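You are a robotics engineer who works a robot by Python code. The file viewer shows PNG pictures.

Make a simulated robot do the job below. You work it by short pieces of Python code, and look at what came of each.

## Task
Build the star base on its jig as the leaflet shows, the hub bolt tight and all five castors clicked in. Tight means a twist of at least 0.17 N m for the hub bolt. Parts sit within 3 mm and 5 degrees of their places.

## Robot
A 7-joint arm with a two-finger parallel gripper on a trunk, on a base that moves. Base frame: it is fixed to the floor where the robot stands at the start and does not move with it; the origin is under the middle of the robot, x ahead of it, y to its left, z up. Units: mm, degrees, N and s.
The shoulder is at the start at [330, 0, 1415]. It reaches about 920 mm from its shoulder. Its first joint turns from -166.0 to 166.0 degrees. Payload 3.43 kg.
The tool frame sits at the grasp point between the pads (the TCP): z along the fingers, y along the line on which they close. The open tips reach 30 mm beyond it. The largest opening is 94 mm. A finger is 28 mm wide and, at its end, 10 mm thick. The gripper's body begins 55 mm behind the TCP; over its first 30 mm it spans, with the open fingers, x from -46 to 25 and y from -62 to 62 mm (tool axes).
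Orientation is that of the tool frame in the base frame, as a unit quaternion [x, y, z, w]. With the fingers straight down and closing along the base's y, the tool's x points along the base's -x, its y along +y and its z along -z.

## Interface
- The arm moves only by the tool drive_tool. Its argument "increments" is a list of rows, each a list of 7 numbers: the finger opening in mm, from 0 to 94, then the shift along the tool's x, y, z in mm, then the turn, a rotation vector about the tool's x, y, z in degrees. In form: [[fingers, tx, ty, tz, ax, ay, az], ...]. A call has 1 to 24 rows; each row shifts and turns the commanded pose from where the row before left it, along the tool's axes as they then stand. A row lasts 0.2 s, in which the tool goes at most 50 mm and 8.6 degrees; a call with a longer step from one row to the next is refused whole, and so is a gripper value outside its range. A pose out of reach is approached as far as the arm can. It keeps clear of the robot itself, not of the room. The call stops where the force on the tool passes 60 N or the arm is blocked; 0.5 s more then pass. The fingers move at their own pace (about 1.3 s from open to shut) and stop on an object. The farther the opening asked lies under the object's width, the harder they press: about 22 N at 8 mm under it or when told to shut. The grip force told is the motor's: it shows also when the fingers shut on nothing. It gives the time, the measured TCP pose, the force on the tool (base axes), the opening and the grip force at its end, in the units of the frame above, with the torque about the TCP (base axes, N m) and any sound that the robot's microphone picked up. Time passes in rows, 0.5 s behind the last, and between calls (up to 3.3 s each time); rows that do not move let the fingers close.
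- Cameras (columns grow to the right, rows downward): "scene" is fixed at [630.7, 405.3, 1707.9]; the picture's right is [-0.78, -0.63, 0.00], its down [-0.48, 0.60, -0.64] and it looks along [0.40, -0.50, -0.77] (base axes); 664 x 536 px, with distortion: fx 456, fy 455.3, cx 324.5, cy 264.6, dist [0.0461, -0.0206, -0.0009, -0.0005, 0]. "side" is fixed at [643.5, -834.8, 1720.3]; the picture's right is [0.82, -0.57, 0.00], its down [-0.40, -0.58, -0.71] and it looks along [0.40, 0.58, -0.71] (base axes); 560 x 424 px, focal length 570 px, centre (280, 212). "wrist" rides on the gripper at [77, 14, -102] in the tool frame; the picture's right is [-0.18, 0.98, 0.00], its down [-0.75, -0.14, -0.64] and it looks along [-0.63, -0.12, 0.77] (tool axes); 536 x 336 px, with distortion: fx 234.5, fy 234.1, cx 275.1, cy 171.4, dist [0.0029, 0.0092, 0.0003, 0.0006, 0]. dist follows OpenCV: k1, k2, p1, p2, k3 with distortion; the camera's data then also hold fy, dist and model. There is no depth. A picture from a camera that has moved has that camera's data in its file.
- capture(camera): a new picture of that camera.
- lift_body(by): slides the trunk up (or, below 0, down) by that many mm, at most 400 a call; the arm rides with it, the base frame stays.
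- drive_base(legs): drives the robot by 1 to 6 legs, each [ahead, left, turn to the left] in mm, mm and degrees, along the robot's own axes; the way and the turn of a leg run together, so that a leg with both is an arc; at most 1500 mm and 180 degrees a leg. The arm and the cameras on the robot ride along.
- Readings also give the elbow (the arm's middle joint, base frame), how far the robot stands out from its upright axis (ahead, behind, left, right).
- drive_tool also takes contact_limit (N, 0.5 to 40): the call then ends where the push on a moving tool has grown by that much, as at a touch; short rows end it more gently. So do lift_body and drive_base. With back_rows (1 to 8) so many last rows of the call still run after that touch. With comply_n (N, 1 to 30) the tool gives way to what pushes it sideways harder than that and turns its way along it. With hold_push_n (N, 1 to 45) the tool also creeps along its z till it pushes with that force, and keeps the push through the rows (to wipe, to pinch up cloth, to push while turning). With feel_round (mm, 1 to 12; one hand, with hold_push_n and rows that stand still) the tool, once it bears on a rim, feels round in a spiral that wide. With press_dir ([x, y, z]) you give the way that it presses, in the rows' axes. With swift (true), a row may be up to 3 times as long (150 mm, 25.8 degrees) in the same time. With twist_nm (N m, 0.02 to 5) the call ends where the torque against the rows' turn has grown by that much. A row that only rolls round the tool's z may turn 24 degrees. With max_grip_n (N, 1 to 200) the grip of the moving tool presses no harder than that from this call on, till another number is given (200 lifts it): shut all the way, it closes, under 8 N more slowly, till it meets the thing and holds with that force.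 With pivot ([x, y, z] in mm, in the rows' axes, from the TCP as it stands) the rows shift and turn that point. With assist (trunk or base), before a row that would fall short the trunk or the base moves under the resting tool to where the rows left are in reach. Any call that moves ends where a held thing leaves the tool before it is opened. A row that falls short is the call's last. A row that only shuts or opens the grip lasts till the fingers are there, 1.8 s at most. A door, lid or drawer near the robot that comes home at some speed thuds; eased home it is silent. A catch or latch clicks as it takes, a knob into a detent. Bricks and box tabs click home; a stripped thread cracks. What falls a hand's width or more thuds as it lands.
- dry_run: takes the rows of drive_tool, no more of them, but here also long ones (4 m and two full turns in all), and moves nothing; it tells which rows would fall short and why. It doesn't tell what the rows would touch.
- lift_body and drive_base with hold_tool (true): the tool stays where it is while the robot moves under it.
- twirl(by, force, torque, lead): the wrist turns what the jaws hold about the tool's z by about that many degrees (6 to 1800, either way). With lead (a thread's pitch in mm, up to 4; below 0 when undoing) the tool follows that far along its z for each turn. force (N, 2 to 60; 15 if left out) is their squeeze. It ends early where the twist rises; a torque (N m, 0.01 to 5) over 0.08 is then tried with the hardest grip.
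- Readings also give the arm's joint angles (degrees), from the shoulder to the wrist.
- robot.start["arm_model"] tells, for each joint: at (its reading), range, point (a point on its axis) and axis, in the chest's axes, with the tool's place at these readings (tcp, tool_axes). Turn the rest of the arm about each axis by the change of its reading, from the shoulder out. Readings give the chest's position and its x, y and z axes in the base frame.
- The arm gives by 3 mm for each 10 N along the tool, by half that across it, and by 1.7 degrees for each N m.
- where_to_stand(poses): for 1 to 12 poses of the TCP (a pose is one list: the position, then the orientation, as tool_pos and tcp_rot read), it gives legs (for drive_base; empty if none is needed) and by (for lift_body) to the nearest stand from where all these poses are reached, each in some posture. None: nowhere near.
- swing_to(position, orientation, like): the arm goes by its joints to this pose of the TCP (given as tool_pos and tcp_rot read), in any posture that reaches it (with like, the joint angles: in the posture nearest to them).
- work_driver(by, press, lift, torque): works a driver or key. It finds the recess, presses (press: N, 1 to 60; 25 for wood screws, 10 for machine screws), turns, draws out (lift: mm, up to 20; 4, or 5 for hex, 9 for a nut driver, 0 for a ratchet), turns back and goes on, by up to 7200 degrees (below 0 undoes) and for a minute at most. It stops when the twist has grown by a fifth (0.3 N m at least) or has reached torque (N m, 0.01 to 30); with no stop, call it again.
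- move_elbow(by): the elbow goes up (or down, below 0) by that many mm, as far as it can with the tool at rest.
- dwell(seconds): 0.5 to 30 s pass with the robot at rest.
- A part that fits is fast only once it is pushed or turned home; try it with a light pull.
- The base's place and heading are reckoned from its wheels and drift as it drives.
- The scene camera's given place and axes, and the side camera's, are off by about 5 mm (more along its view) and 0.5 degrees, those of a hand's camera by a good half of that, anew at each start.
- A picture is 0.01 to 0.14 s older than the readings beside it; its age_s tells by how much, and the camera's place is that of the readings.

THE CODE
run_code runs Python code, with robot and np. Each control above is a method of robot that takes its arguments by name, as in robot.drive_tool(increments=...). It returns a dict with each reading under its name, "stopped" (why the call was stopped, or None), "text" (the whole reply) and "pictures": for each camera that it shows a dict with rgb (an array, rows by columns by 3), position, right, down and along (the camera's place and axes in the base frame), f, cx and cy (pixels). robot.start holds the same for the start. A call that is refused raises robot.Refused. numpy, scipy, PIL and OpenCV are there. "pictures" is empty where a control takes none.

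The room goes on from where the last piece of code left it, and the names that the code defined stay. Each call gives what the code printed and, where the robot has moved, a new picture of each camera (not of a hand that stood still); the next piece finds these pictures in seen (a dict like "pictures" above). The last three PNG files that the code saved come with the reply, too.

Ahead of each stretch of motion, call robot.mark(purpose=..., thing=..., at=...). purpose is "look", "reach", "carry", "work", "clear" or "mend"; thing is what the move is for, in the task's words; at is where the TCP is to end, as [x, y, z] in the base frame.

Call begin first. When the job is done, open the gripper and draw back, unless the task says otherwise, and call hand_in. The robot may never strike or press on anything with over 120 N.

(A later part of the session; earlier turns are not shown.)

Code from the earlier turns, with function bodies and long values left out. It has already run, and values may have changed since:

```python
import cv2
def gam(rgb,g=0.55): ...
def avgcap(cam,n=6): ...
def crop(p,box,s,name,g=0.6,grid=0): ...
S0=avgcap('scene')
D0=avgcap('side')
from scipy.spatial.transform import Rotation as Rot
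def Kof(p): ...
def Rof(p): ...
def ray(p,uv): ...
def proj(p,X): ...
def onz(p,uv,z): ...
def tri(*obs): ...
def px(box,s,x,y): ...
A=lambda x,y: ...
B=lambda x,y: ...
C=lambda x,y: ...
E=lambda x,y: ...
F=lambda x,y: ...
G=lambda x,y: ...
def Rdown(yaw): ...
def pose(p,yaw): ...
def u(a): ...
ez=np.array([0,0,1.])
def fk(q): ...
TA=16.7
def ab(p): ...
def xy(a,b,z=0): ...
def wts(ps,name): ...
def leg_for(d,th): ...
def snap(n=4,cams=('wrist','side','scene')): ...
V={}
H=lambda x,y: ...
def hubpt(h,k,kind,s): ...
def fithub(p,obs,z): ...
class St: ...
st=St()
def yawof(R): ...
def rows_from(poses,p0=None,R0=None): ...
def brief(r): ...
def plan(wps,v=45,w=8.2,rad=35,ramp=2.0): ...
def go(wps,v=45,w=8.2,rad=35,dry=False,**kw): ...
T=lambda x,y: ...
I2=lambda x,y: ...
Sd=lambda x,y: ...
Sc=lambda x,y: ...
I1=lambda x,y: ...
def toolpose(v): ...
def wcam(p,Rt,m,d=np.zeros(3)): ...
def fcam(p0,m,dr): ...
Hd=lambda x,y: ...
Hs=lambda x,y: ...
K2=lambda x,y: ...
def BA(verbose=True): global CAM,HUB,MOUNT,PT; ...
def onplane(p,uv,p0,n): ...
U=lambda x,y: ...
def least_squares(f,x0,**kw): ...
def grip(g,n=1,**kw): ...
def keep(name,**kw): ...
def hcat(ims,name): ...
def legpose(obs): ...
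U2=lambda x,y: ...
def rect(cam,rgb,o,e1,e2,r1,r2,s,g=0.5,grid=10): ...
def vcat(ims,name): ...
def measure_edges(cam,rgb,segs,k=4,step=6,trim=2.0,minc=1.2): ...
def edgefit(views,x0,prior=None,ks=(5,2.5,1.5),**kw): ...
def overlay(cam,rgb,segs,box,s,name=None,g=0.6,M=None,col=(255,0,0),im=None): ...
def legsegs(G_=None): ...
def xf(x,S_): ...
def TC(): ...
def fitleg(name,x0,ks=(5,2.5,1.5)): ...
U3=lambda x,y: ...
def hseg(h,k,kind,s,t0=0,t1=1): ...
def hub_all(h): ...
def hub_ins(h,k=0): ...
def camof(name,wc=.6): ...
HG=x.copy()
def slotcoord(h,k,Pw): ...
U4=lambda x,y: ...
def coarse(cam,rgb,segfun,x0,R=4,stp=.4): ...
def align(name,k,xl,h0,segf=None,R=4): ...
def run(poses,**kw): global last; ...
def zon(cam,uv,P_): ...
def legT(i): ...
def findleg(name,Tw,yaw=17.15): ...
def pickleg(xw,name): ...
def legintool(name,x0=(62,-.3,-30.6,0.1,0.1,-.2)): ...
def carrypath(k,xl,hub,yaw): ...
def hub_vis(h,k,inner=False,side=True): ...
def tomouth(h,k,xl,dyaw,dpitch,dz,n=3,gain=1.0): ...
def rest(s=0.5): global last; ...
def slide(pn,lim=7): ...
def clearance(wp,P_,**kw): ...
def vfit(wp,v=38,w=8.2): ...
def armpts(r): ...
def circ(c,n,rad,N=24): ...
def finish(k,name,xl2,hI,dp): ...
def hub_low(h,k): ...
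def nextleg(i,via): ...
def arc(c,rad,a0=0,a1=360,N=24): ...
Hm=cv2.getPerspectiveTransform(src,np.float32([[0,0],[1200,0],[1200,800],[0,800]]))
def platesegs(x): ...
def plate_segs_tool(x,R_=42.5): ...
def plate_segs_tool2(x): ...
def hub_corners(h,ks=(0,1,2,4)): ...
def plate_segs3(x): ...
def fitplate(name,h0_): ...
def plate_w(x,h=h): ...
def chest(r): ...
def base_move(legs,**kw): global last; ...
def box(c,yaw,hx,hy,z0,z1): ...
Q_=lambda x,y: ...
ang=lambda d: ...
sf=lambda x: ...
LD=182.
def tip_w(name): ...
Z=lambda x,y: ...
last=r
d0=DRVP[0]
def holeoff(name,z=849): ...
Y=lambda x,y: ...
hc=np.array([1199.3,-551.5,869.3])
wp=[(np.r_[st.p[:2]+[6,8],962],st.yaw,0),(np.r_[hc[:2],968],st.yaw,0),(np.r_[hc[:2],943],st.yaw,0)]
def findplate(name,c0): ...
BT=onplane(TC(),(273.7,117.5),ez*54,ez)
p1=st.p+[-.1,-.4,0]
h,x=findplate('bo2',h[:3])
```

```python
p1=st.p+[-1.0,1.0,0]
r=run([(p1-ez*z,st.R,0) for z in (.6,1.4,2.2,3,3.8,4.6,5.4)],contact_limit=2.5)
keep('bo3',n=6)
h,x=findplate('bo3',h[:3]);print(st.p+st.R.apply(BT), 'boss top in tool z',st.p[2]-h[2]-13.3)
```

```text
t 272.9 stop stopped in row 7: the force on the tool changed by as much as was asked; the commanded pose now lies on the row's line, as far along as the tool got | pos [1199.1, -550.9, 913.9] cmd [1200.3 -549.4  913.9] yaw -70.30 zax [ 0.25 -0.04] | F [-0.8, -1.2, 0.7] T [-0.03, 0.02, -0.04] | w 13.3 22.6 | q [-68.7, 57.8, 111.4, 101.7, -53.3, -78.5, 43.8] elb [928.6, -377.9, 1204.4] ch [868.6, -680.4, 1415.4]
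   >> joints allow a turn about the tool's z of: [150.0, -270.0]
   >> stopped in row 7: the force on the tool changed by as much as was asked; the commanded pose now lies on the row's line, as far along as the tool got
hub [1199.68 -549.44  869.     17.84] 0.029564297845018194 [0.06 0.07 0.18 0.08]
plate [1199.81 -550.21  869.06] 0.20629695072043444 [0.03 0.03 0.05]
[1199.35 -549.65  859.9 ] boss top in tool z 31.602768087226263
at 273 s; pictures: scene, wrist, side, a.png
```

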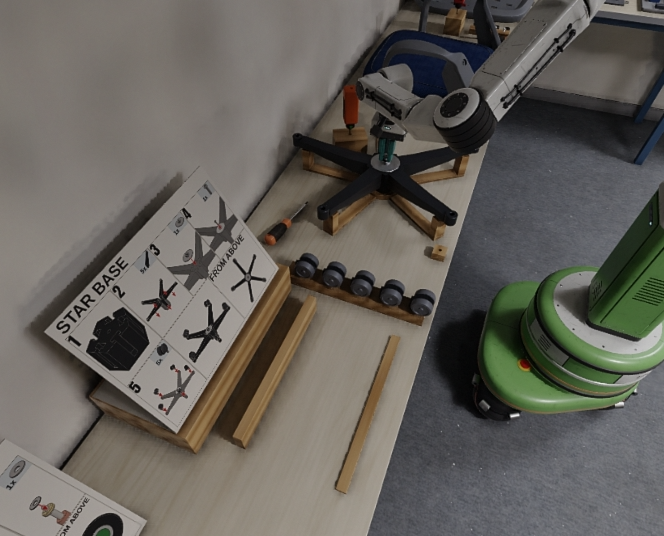

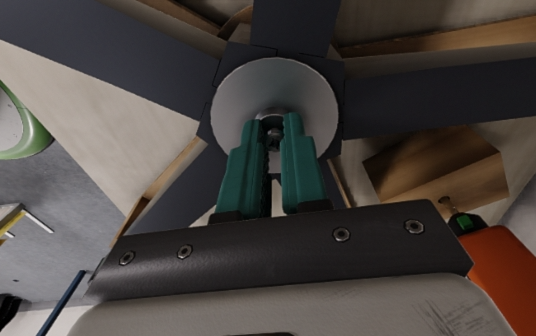

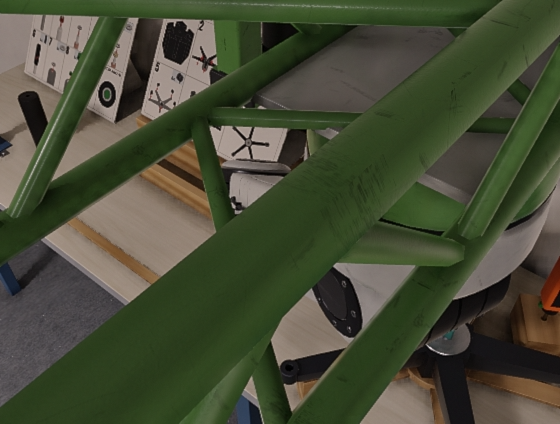

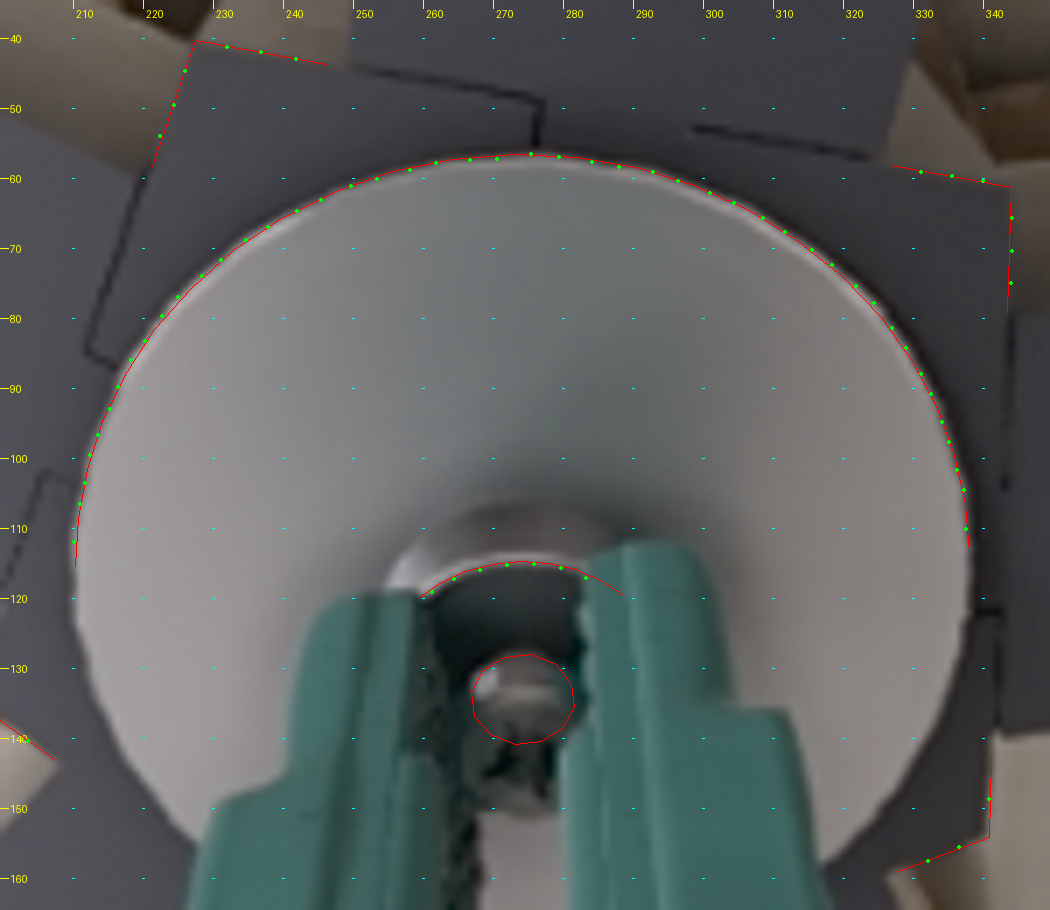

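```python
robot.mark(purpose='clear',thing='hub bolt',at=(st.p+ez*40).tolist())
r=grip(26,1)
keep('bo4',n=6,cams=('wrist',))
robot.mark(purpose='reach',thing='electric driver',at=d0.tolist())
wp=[(st.p+ez*45,st.yaw,30),(np.array([1270,-578,1068.]),-55,52),(np.r_[d0[:2],1085],-43,60),(np.r_[d0[:2],1048],-43,60)]
r=go(wp,v=32,rad=30)
keep('drv4')
p,Rr=V['drv4']['cmd'];cc=wcam(p,Rr.as_matrix(),MOUNT);rgb=V['drv4']['wrist']['rgb']
hcat([crop(V[k]['wrist'],(245,100,305,165),9,None,g=.5,grid=5) for k in('bo3','bo4')],'b.png')
sf=lambda x:[(np.r_[x[:2],1003]+u(x[2])*a0*x[3]+u(x[2]+90)*b0*x[3],np.r_[x[:2],1003]+u(x[2])*a1*x[3]+u(x[2]+90)*b1*x[3]) for a0,b0,a1,b1 in((-.7,-1,.7,-1),(-.7,1,.7,1),(1,-.7,1,.7))]
x=coarse(cc,rgb,sf,[*d0[:2],-43,20],R=6)
x,e,sd,Ms=edgefit([(cc,rgb,sf)],x,prior=np.array([3,3,3,2]),ks=(2.5,1.5),step=4);print(x,e,sd)
overlay(cc,rgb,sf(x)+box(d0,-43,34.5,52.4,779,849),(190,0,360,160),6,'a.png',g=.6,M=Ms[0])
```

```text
t 273.6 stop None | pos [1199.4, -550.5, 914.0] cmd [1200.3 -549.4  913.9] yaw -70.30 zax [ 0.25 -0.04] | F [0.39, -0.2, 1.19] T [0.02, 0.01, -0.01] | w 26.0 0.1 | q [-68.6, 57.8, 111.4, 101.6, -53.4, -78.5, 43.8] elb [928.6, -377.9, 1204.4] ch [868.6, -680.3, 1415.5]
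   >> joints allow a turn about the tool's z of: [150.0, -270.0]
t 276.5 stop None | pos [1385.4, -625.0, 1049.8] cmd [1385.1 -621.4 1048. ] yaw -43.33 zax [0. 0.] | F [0.2, -0.9, -0.7] T [0.01, 0.04, 0.02] | w 60.2 0.1 | q [-34.5, 63.6, 82.3, 81.2, -62.8, -92.9, 15.5] elb [1107.5, -441.6, 1252.5] ch [868.7, -680.4, 1415.5]
   >> joints allow a turn about the tool's z of: [160.0, -200.0]
[1386.24 -617.46  -42.95   20.06] 0.05039184324496535 [0.07 0.07 0.3  0.04]
at 277 s; pictures: scene, wrist, side, b.png, a.png
```

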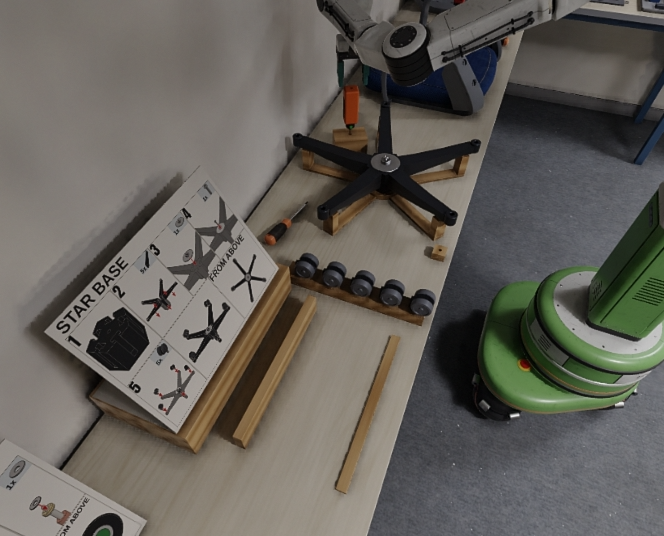

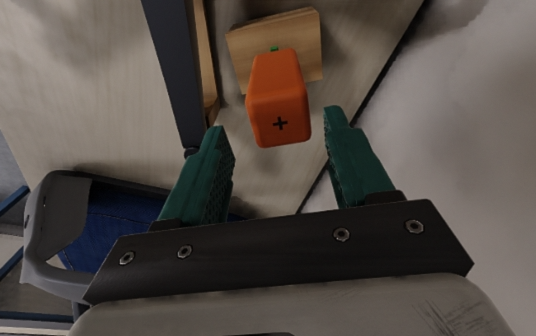

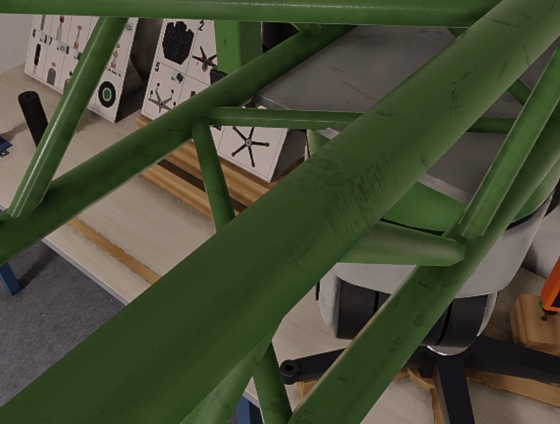

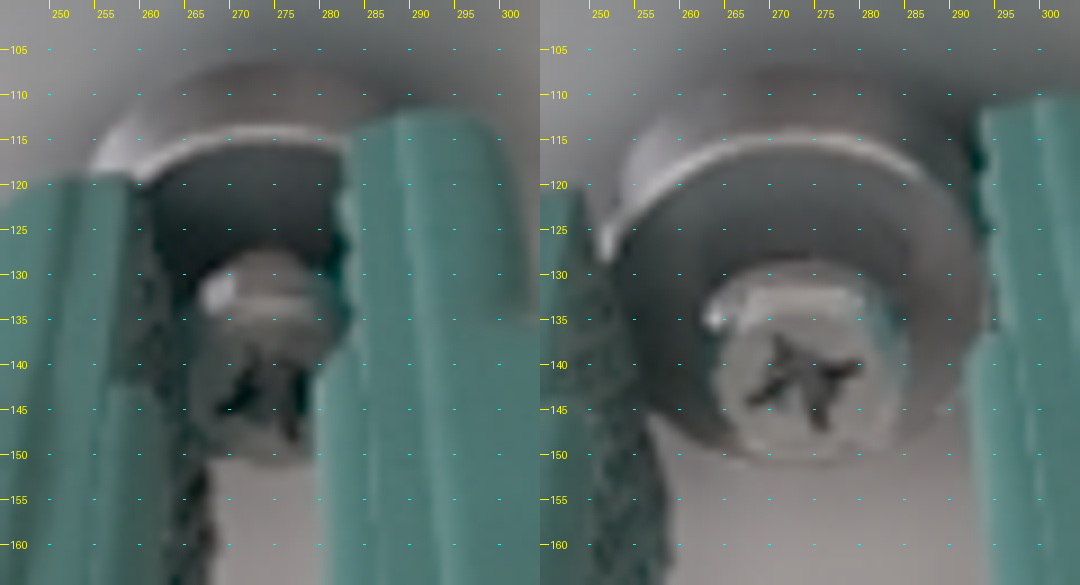

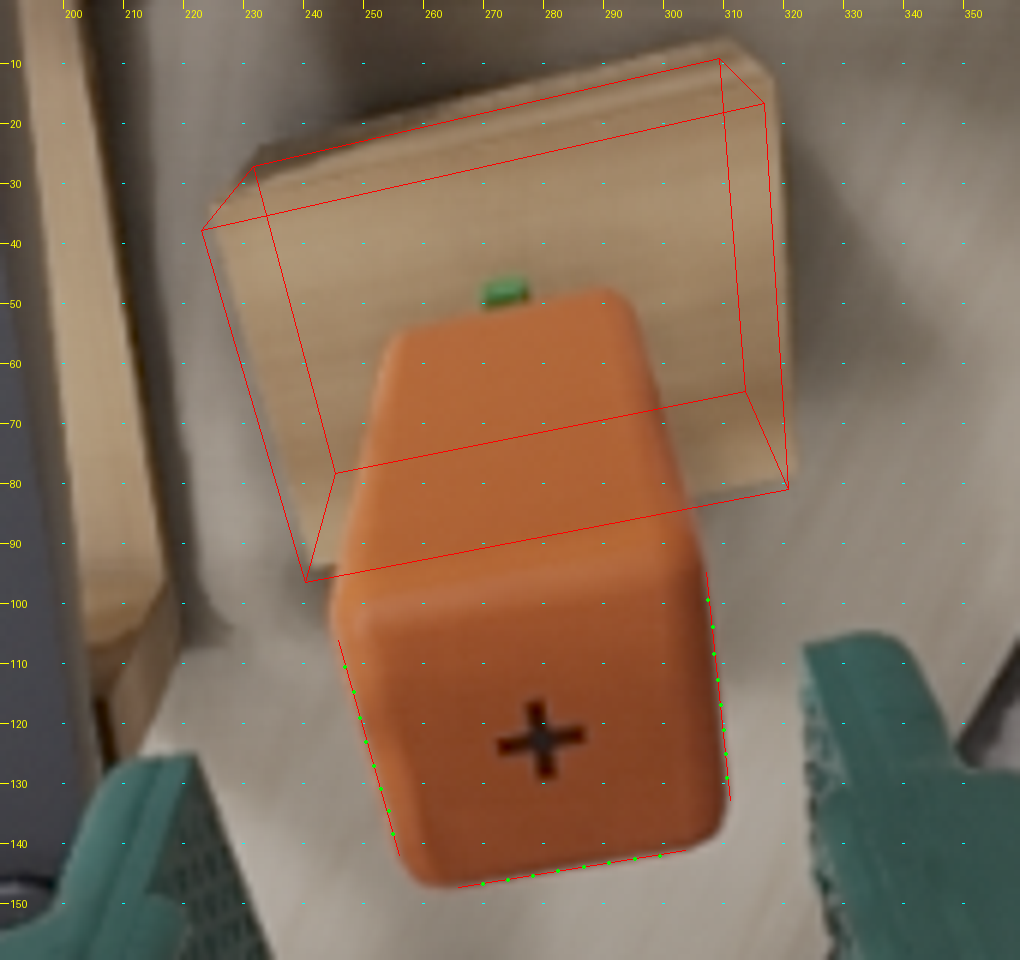

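```python
st.p+=[0,-2.5,1]
g=np.r_[st.p[:2]+[.4,3.1],963.8]
r=go([(g+ez*70,-43,60),(g,-43,60)],v=22,rad=10)
assert not r['stopped'] and np.linalg.norm(r['ft_force'])<4
r=grip(0,1)
keep('drv5',cams=('wrist',));DRVP=(st.p.copy(),st.yaw,last['tool_pos'])
robot.mark(purpose='carry',thing='electric driver',at=[1199.5,-550.7,1081.])
r=go([(st.p+ez*78,st.yaw,0)],v=16)
wp=[(st.p+ez*62,st.yaw,0),(np.array([1199.3,-550.7,1108.]),st.yaw,0),(np.array([1199.3,-550.7,892.3+LD+10]),st.yaw,0)]
t=robot.dry_run(increments=rows_from(plan(wp,28,rad=25)))['text'];print(t)
if t.startswith('every'):
    r=go(wp,v=28,rad=25)
    keep('sc0',n=8)
    hcat([crop(V['drv3']['wrist'],(235,20,315,110),7,None,g=.7,grid=10),crop(V['sc0']['wrist'],(235,20,315,110),7,None,g=.7,grid=10)],'b.png')
```

```text
t 278.2 stop None | pos [1384.6, -621.7, 964.0] cmd [1385.5 -620.8  963.8] yaw -43.33 zax [ 0.11 -0.04] | F [-0.4, 0.1, -0.8] T [-0.02, 0.01, 0.0] | w 60.2 0.0 | q [-34.0, 58.1, 86.4, 73.3, -58.4, -84.1, 19.7] elb [1101.2, -461.9, 1223.6] ch [868.7, -680.4, 1416.0]
   >> joints allow a turn about the tool's z of: [150.0, -210.0]
t 279.9 stop None | pos [1384.6, -622.0, 963.9] cmd [1385.5 -620.8  963.8] yaw -43.33 zax [-0.04 -0.11] | F [0.05, -0.12, 0.0] T [-0.03, 0.02, 0.04] | w 46.4 22.3 | q [-33.9, 58.1, 86.3, 73.2, -58.5, -84.2, 19.8] elb [1097.2, -460.3, 1219.3] ch [868.8, -680.4, 1416.0]
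   >> joints allow a turn about the tool's z of: [150.0, -220.0]
t 281.8 stop None | pos [1385.2, -620.3, 1041.4] cmd [1385.5 -620.8 1041.8] yaw -43.33 zax [-0.04 -0.11] | F [-0.3, 0.0, -3.3] T [-0.01, 0.0, 0.0] | w 46.4 21.9 | q [-35.1, 63.7, 83.3, 80.7, -63.1, -91.8, 16.1] elb [1105.9, -441.0, 1254.6] ch [869.3, -679.3, 1413.1]
   >> joints allow a turn about the tool's z of: [160.0, -210.0]
every row is in reach
t 284.5 stop None | pos [1199.5, -548.4, 1084.0] cmd [1199.3 -550.7 1084.3] yaw -43.43 zax [-0.15 -0.06] | F [0.3, -0.8, -3.1] T [-0.01, 0.04, 0.04] | w 46.4 21.8 | q [-68.2, 66.5, 94.6, 117.6, -67.1, -96.8, 10.8] elb [938.5, -344.2, 1264.7] ch [869.2, -679.9, 1413.6]
   >> joints allow a turn about the tool's z of: [140.0, -190.0]
at 285 s; pictures: scene, wrist, side, b.png
```

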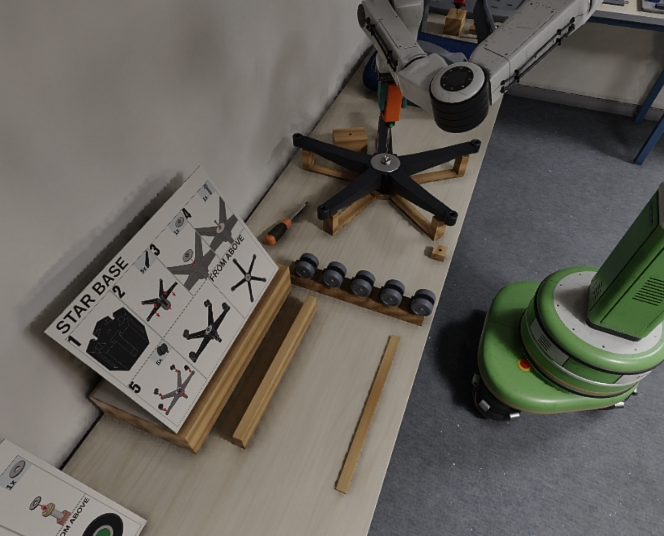

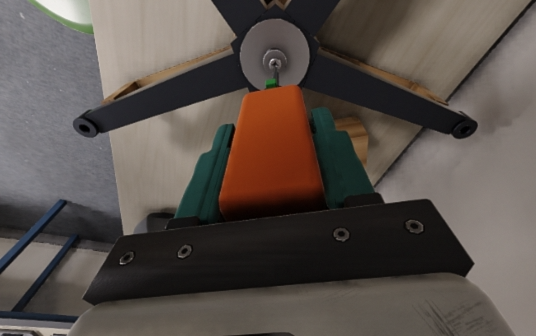

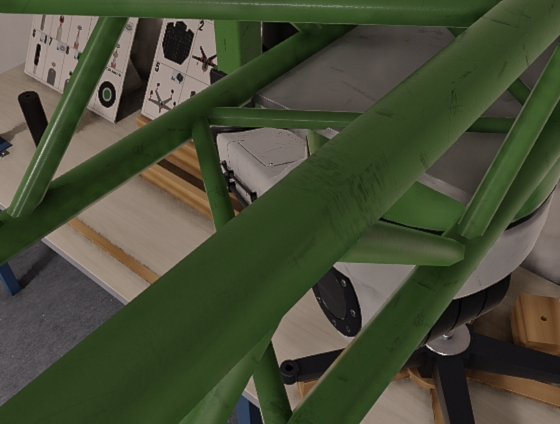

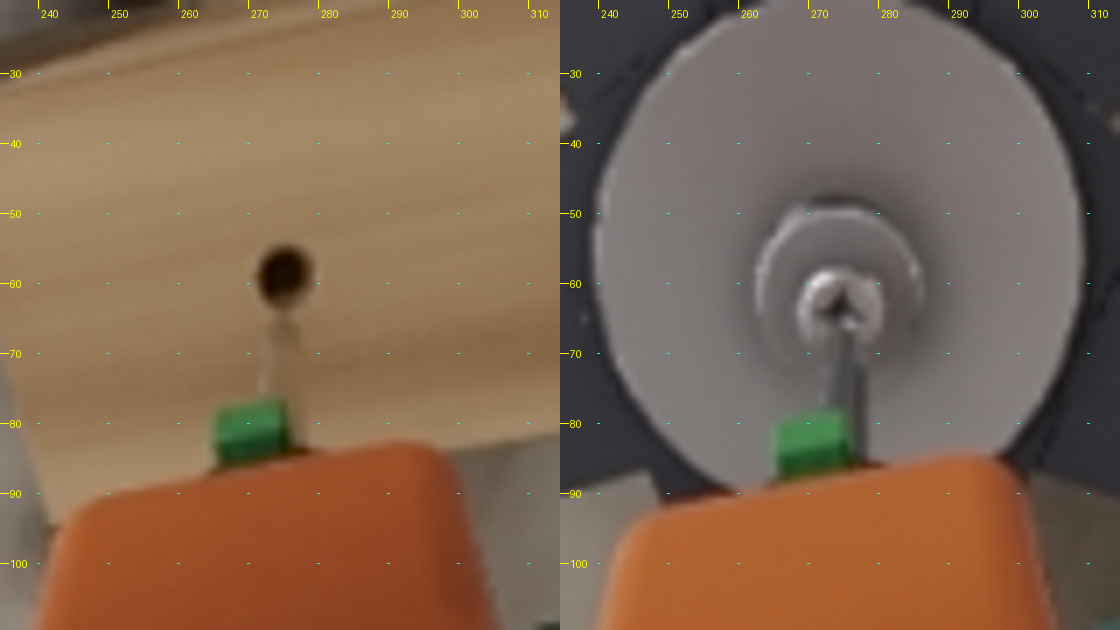

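```python
robot.mark(purpose='work',thing='hub bolt',at=(st.p-ez*17).tolist())
r=run([(st.p+st.R.apply([0,-.3,2]),st.R,0),(st.p+st.R.apply([0,-.6,4.2]),st.R,0)])
keep('sc1',n=6,cams=('wrist',))
r=robot.work_driver(by=3600,press=12,lift=4,torque=0.4);last=r;print(r['text'])
keep('sc2',n=8)
hcat([crop(V[k]['wrist'],(250,35,300,95),11,None,g=.7,grid=5) for k in('sc1','sc2')],'a.png')
```

```text
t 285.2 stop None | pos [1197.7, -548.6, 1078.3] cmd [1198.89 -551.14 1080.1 ] yaw -43.43 zax [ 0.02 -0.26] | F [0.4, -0.4, -2.6] T [0.01, 0.01, 0.0] | w 46.4 22.2 | q [-68.2, 66.1, 95.1, 117.4, -66.6, -96.5, 10.8] elb [938.8, -347.8, 1262.5] ch [869.2, -679.9, 1413.5]
   >> joints allow a turn about the tool's z of: [140.0, -190.0]
t: 305.2
tool_pos: [1199.6, -550.4, 1062.1]
tcp_rot: [0.357, 0.934, 0.0, 0.0]
ft_force: [0.8, -0.4, -6.8]
wrist_torque: [-0.02, -0.02, 0.03]
gripper_width: 46.4
grasp_force: 21.7
joint angles: [-68.7, 64.5, 96.5, 116.5, -64.3, -95.7, 10.3]
elbow: [937.0, -352.3, 1253.1]
trunk travel left (down, up): [-610.0, 0.0]
robot x, y, heading: [549.2, -774.5, 16.6]
stands out: [780.0, 450.0, 379.0, 336.0]
chest position: [869.3, -679.9, 1413.5]
chest axes: [[0.9596, 0.2815, -0.0003], [-0.2815, 0.9596, -0.0001], [0.0003, 0.0002, 1.0]]
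heard: click
turned: 0.0
stopped: the twist has grown
at 305 s; pictures: scene, wrist, side, a.png
```

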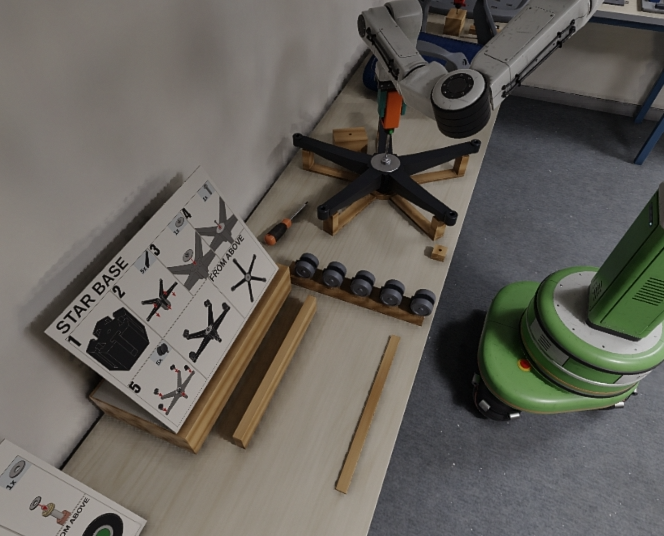

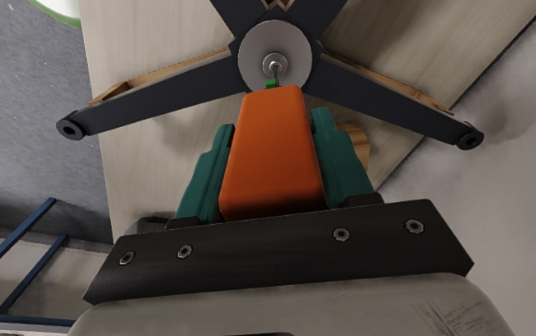

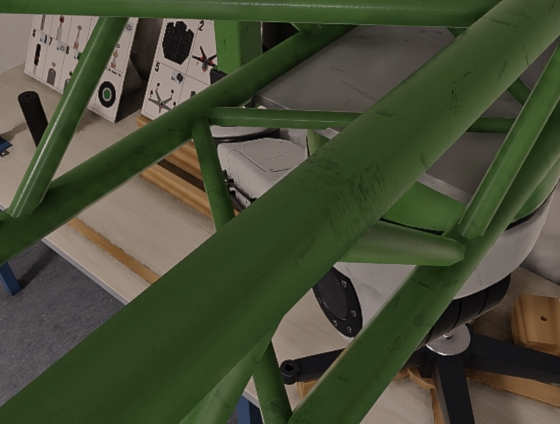

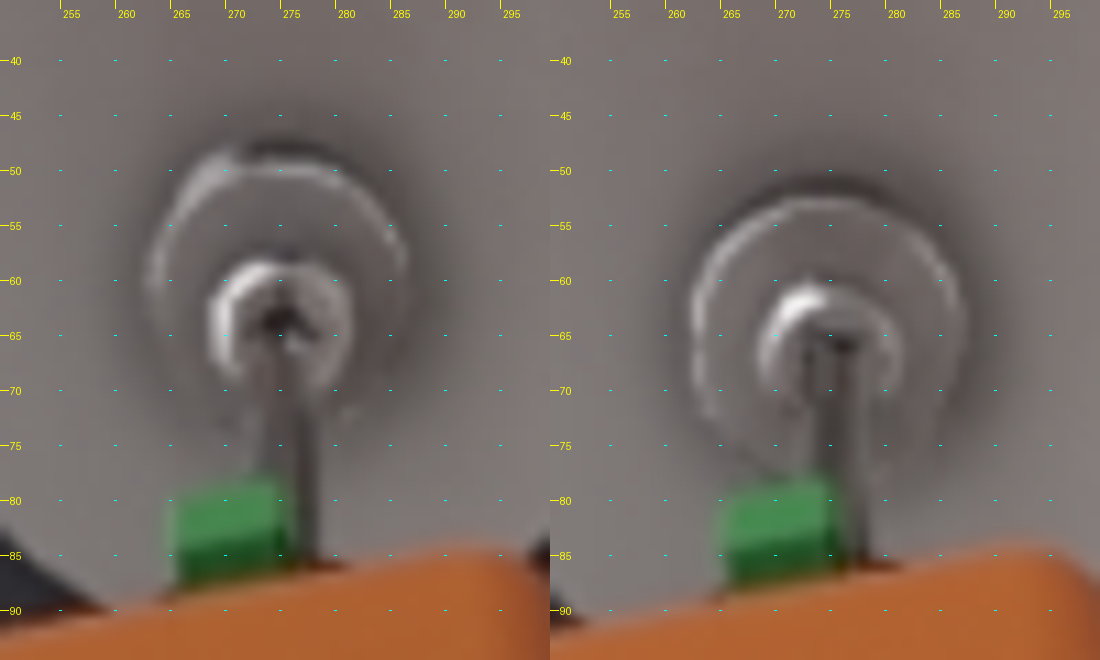

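```python
st.p=np.array(last['tool_pos'],float);st.yaw=yawof(Rot.from_quat(last['tcp_rot']));st.R=Rdown(st.yaw)
y0=st.yaw
r=run([(st.p.copy(),Rdown(y0-.12*max(0,i-2)),0) for i in range(24)],hold_push_n=4,twist_nm=0.22)
print(r['text'])
```

```text
t 309.2 stop stopped in row 12: the torque grew by the amount asked; the commanded pose is now the measured one | pos [1199.8, -550.0, 1062.1] cmd [1199.8 -550.  1062.1] yaw -42.20 zax [ 0.02 -0.26] | F [-0.4, -0.7, -1.1] T [-0.02, 0.05, 0.09] | w 46.4 21.8 | q [-68.7, 64.4, 96.5, 116.3, -64.4, -95.7, 10.7] elb [937.0, -352.3, 1253.1] ch [869.2, -679.9, 1413.5]
   >> joints allow a turn about the tool's z of: [150.0, -190.0]
   >> stopped in row 12: the torque grew by the amount asked; the commanded pose is now the measured one
t: 309.2
tool_pos: [1199.8, -550.0, 1062.1]
tcp_rot: [0.36, 0.933, -0.002, 0.001]
ft_force: [-0.4, -0.7, -1.1]
wrist_torque: [-0.02, 0.05, 0.09]
gripper_width: 46.4
grasp_force: 21.8
joint angles: [-68.7, 64.4, 96.5, 116.3, -64.4, -95.7, 10.7]
elbow: [937.0, -352.3, 1253.1]
joints allow a turn about the tool's z of: [150.0, -190.0]
trunk travel left (down, up): [-610.0, 0.0]
robot x, y, heading: [549.2, -774.5, 16.6]
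stands out: [781.0, 450.0, 379.0, 336.0]
chest position: [869.2, -679.9, 1413.5]
chest axes: [[0.9596, 0.2815, -0.0002], [-0.2815, 0.9596, -0.0001], [0.0002, 0.0001, 1.0]]
stopped in row 12: the torque grew by the amount asked; the commanded pose is now the measured one
at 309 s; pictures: scene, wrist, side
```

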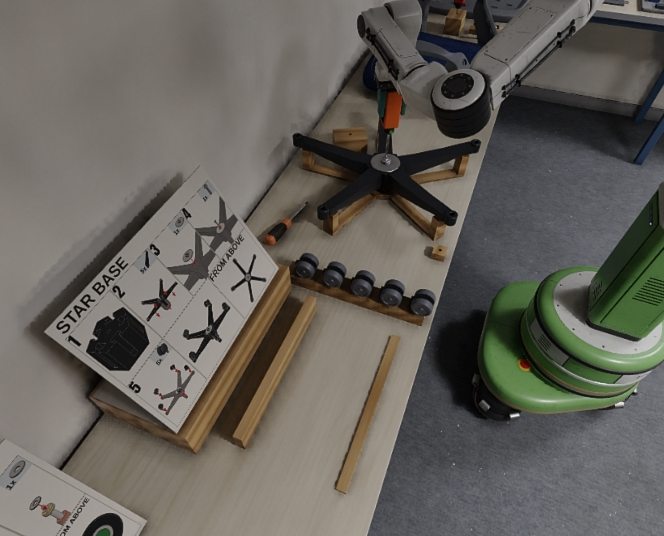

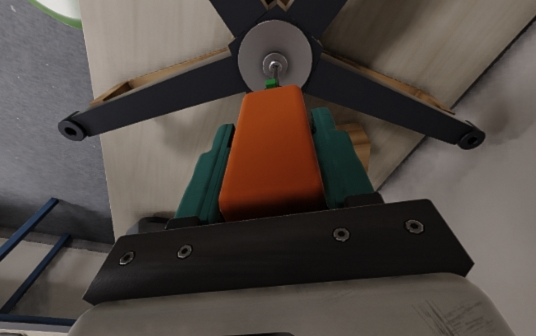

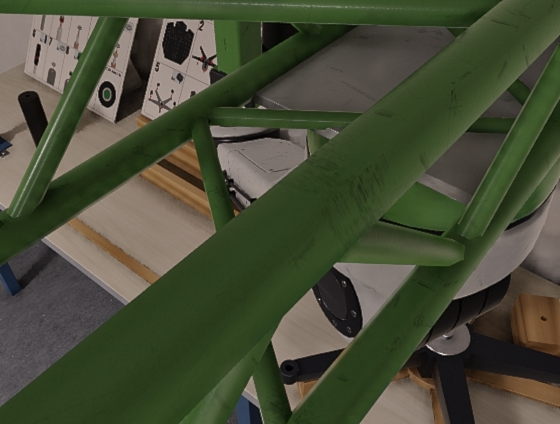

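```python
st.yaw=-42.2;st.R=Rdown(st.yaw)
keep('sc3',n=6,cams=('wrist',))
d0=DRVP[0]
robot.mark(purpose='carry',thing='electric driver',at=d0.tolist())
r=go([(st.p+ez*16,st.yaw,0)],v=5)
keep('sc4',n=6)
wp=[(st.p+[10,-4,12],st.yaw,0),(np.array([d0[0]-6,d0[1]+2,1085.]),-43,0),(np.r_[d0[:2],1038],-43,0)]
r=go(wp,v=28,rad=25)
keep('ret1',n=8)
hcat([crop(V['ret1']['wrist'],(255,45,295,85),14,None,g=.8,grid=5),crop(V['sc4']['wrist'],(255,45,295,85),14,None,g=.8,grid=5)],'a.png')
```

```text
t 310.5 stop None | pos [1198.6, -550.2, 1077.2] cmd [1199.8 -550.  1078.1] yaw -42.20 zax [ 0.07 -0.15] | F [-1.2, -0.4, -2.8] T [0.0, 0.02, -0.02] | w 46.4 21.9 | q [-68.5, 65.4, 94.8, 117.3, -66.1, -97.0, 10.2] elb [934.2, -349.5, 1256.3] ch [869.3, -679.9, 1413.5]
   >> joints allow a turn about the tool's z of: [150.0, -190.0]
t 312.9 stop None | pos [1385.6, -622.1, 1038.6] cmd [1385.5 -620.8 1038. ] yaw -42.82 zax [0.08 0.21] | F [-0.7, -0.5, -3.2] T [-0.01, 0.01, 0.01] | w 46.4 22.5 | q [-34.9, 64.5, 84.9, 80.4, -63.8, -90.5, 14.9] elb [1107.7, -438.8, 1257.8] ch [869.4, -680.0, 1413.5]
   >> joints allow a turn about the tool's z of: [160.0, -210.0]
at 313 s; pictures: scene, wrist, side, a.png
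```

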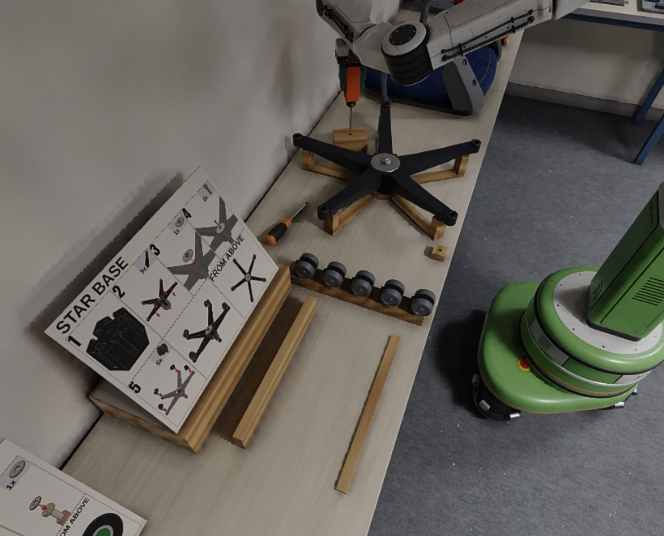

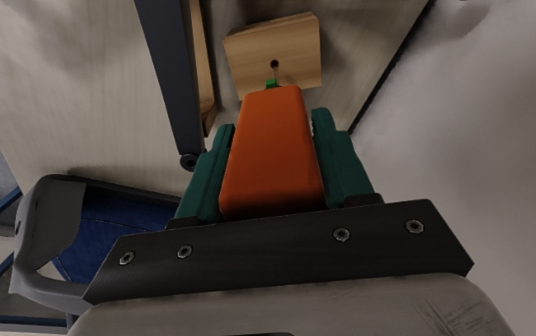

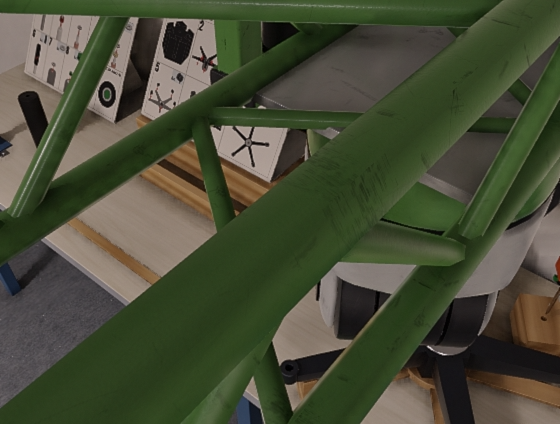

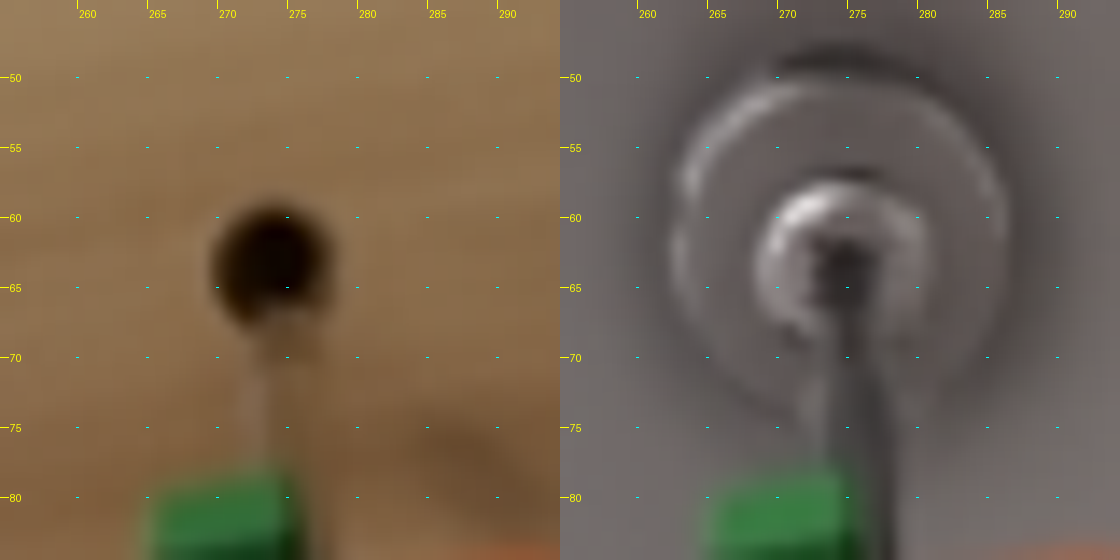

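```python
p1=st.p+st.R.apply([.5,-1.0,0])
r=run([(np.r_[p1[:2],z],st.R,0) for z in [1036,1032]+list(np.arange(1027,966,-5))+[964.5,962.5,961]],contact_limit=5)
hcat([crop(V['leg0d']['wrist'],(0,120,170,300),3.5,None,g=.55,grid=10),crop(V['leg0g']['wrist'],(0,90,170,270),3.5,None,g=.55,grid=10)],'a.png')
hcat([crop(V['leg1h']['wrist'],(0,80,170,260),3.5,None,g=.55,grid=10),crop(V['ins2a']['wrist'],(0,190,110,310),5.25,None,g=.55,grid=10)],'b.png')
hcat([crop(V['leg2h']['wrist'],(0,130,130,290),4,None,g=.55,grid=10),crop(V['leg0l']['wrist'],(0,0,190,200),3.2,None,g=.55,grid=10)],'c.png')
```

```text
t 317.3 stop stopped in row 18: the force on the tool changed by as much as was asked; the commanded pose now lies on the row's line, as far along as the tool got | pos [1383.3, -621.4, 963.9] cmd [1384.45 -621.19  963.9 ] yaw -43.18 zax [-0.26 -0.02] | F [0.3, 0.9, -1.1] T [0.05, -0.03, -0.01] | w 46.4 21.8 | q [-33.8, 59.4, 88.1, 73.3, -60.1, -83.3, 18.8] elb [1100.4, -457.8, 1227.4] ch [869.3, -680.0, 1413.3]
   >> joints allow a turn about the tool's z of: [160.0, -210.0]
   >> stopped in row 18: the force on the tool changed by as much as was asked; the commanded pose now lies on the row's line, as far along as the tool got
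at 317 s; pictures: scene, wrist, side, a.png, b.png, c.png
```

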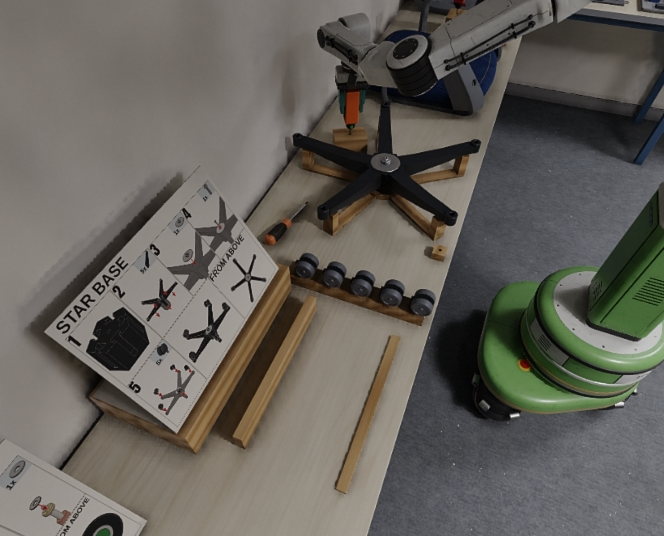

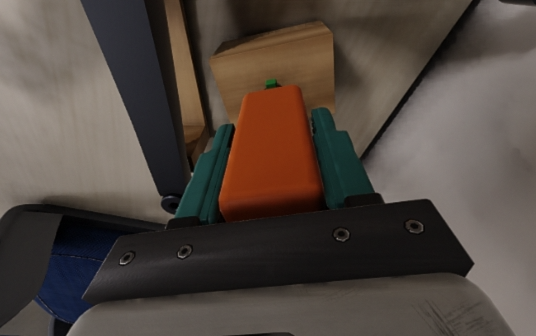

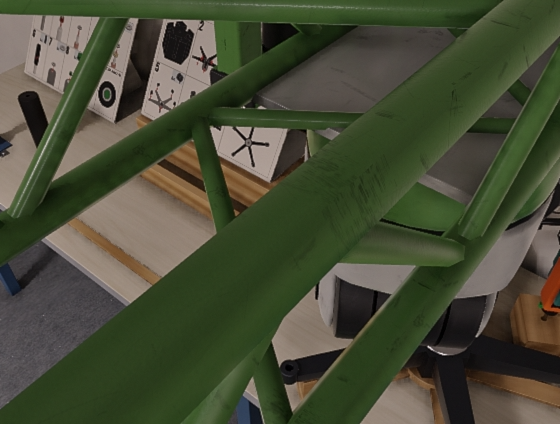

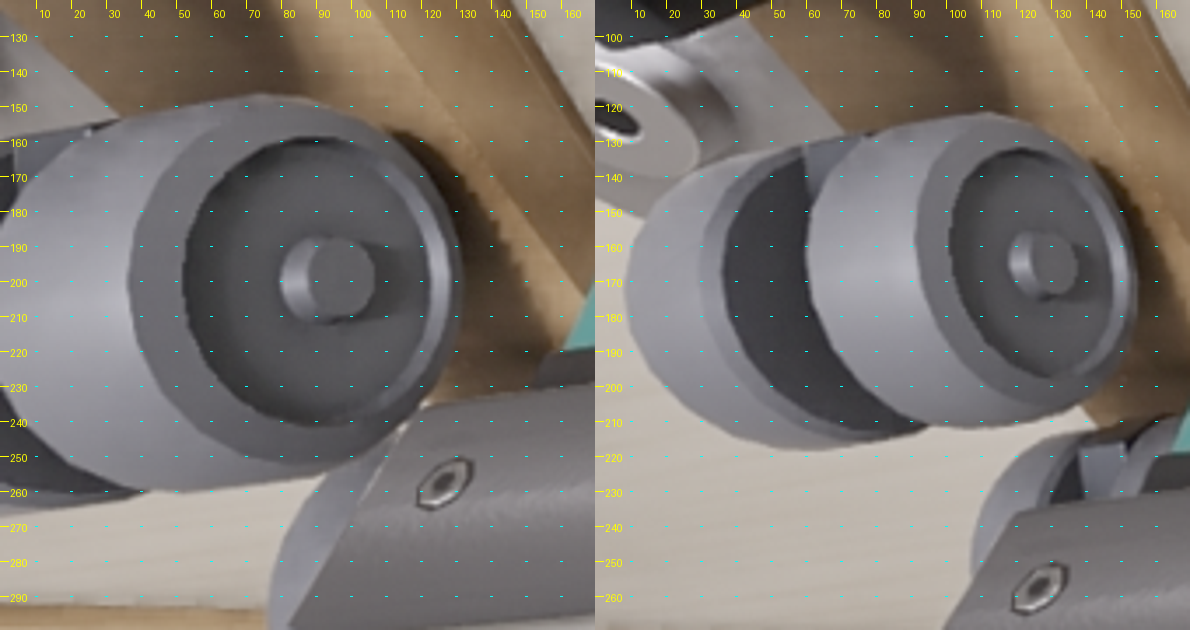

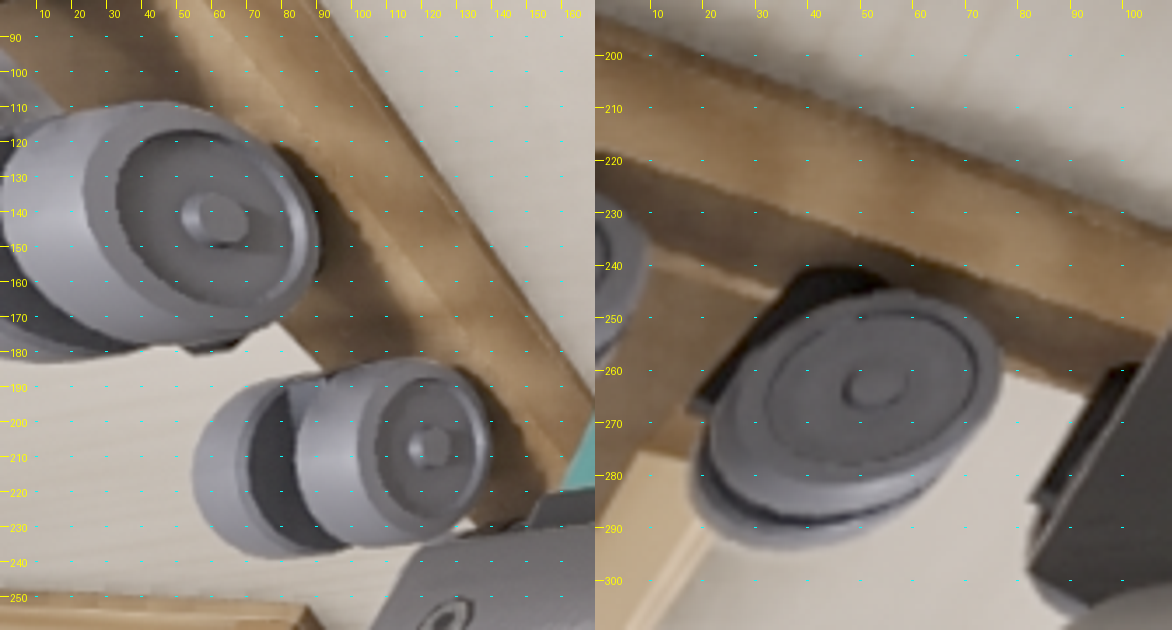

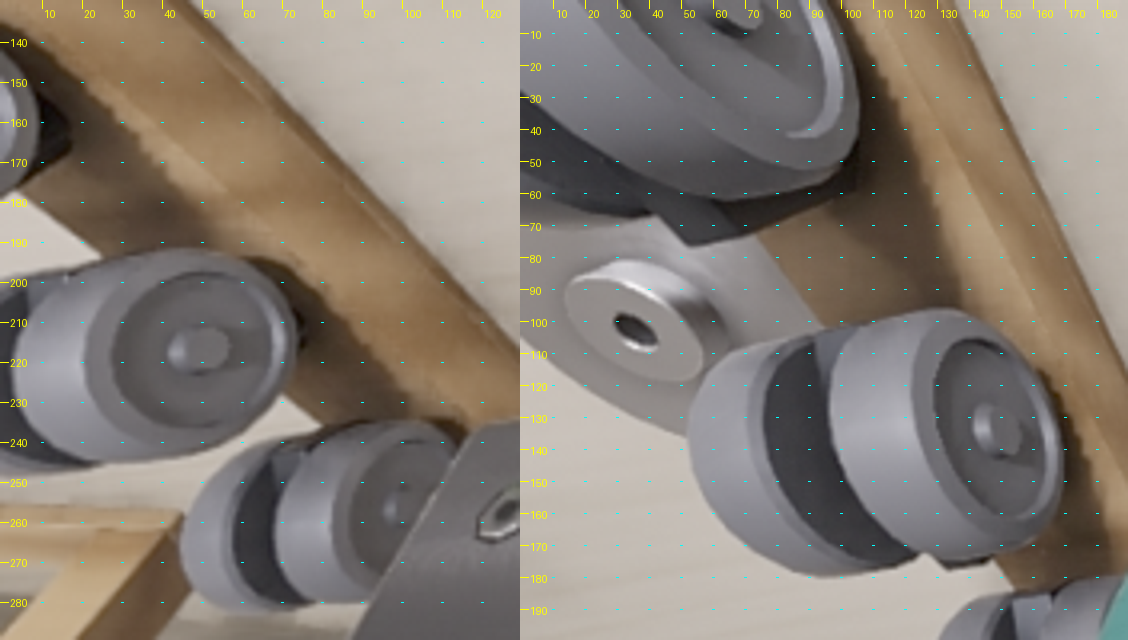

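```python
def abz(P_): return np.r_[ab(P_),P_[2]]
c1,e=tri((camof('leg0d'),(97.2,198.6)),(camof('leg0g'),(130.4,165.2)),(camof('leg0l'),(151.4,134.5)),(camof('leg1h'),(62.9,141.2)),(CAM['scene'],Sc(462,309)));print('c1 left cap',abz(c1),e)
c2,e=tri((camof('leg1h'),(123.8,206.9)),(camof('leg2h'),(51.5,216.8)),(CAM['scene'],A(722,245)));print('c2 left cap',abz(c2),e)
c0r,e=tri((camof('ins2a'),(53.6,261.9)),(CAM['side'],B(617,853)));print('c0 right cap',abz(c0r),e)
for q in [(995,333),(857,288),(722,245),(592,203),(466,163)]: print('left',abz(onz(CAM['scene'],A(*q),c1[2])))
for q in [(617,853),(738,745),(850,641),(957,543),(1055,448)]: print('right',abz(onz(CAM['side'],B(*q),c1[2])))
bc,e=tri((camof('leg0l'),((694-520)/3.2-.5,246/3.2-.5)),(camof('leg0h'),K2(508,273)),(camof('ins2a'),((688-595)/5.25,190+411/5.25)));print('body corner',abz(bc),e)
ea,eb=u(TA),u(TA+90)
i1=rect(camof('ins2a'),V['ins2a']['wrist']['rgb'],eb*ab(bc)[1],ea,ez,(720,820),(770,900),5.5,g=.4)
i2=rect(camof('leg0d'),V['leg0d']['wrist']['rgb'],eb*ab(c1)[1],ea,ez,(780,880),(770,900),5.5,g=.5)
hcat([i1,i2],'a.png')
crop(cv2.warpPerspective(S0['rgb'].astype(np.float32),Hm,(1200,800),flags=cv2.INTER_CUBIC),(190,420,330,530),5,'b.png',g=.45)
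crop(D0,(165,65,195,90),24,'c.png',g=.45)
for k,nm,uv in ((0,'sc3',(471,136)),(3,'sc3',(70,129))): print(k,onz(camof(nm),uv,890))
for k in range(5): print(k,np.array([1199.5,-550.5,890])+u(17.7+72*k)*280.5)
```

```text
c1 left cap [ 829.16 -422.03  842.81] [[-4.3, 1.3], [-1.9, -1.3], [-0.3, -0.5], [-2.6, 0.3], [-1.4, 1.0]]
c2 left cap [ 905.46 -426.06  838.47] [[-1.8, 0.1], [-1.5, -0.1], [-0.9, 0.6]]
c0 right cap [ 898.85 -369.48  746.24] [[68.3, -10.2], [19.2, -40.2]]
left [ 756.24 -426.17  842.81]
left [ 829.29 -426.08  842.81]
left [ 903.28 -425.37  842.81]
left [ 977.26 -425.04  842.81]
left [1051.25 -424.26  842.81]
right [ 756.51 -470.96  842.81]
right [ 828.29 -471.16  842.81]
right [ 901.38 -469.82  842.81]
right [ 975.81 -468.98  842.81]
right [1051.58 -465.98  842.81]
body corner [ 860.71 -470.28  835.71] [[64.4, 97.2], [38.1, 86.0], [126.3, 19.3]]
0 [1461.84 -463.22  890.  ]
3 [1032.49 -772.72  890.  ]
0 [1466.72 -465.22  890.  ]
1 [1200.97 -270.    890.  ]
2 [ 933.19 -462.43  890.  ]
3 [1033.44 -776.56  890.  ]
4 [1363.18 -778.29  890.  ]
at 317 s; pictures: a.png, b.png, c.png
```

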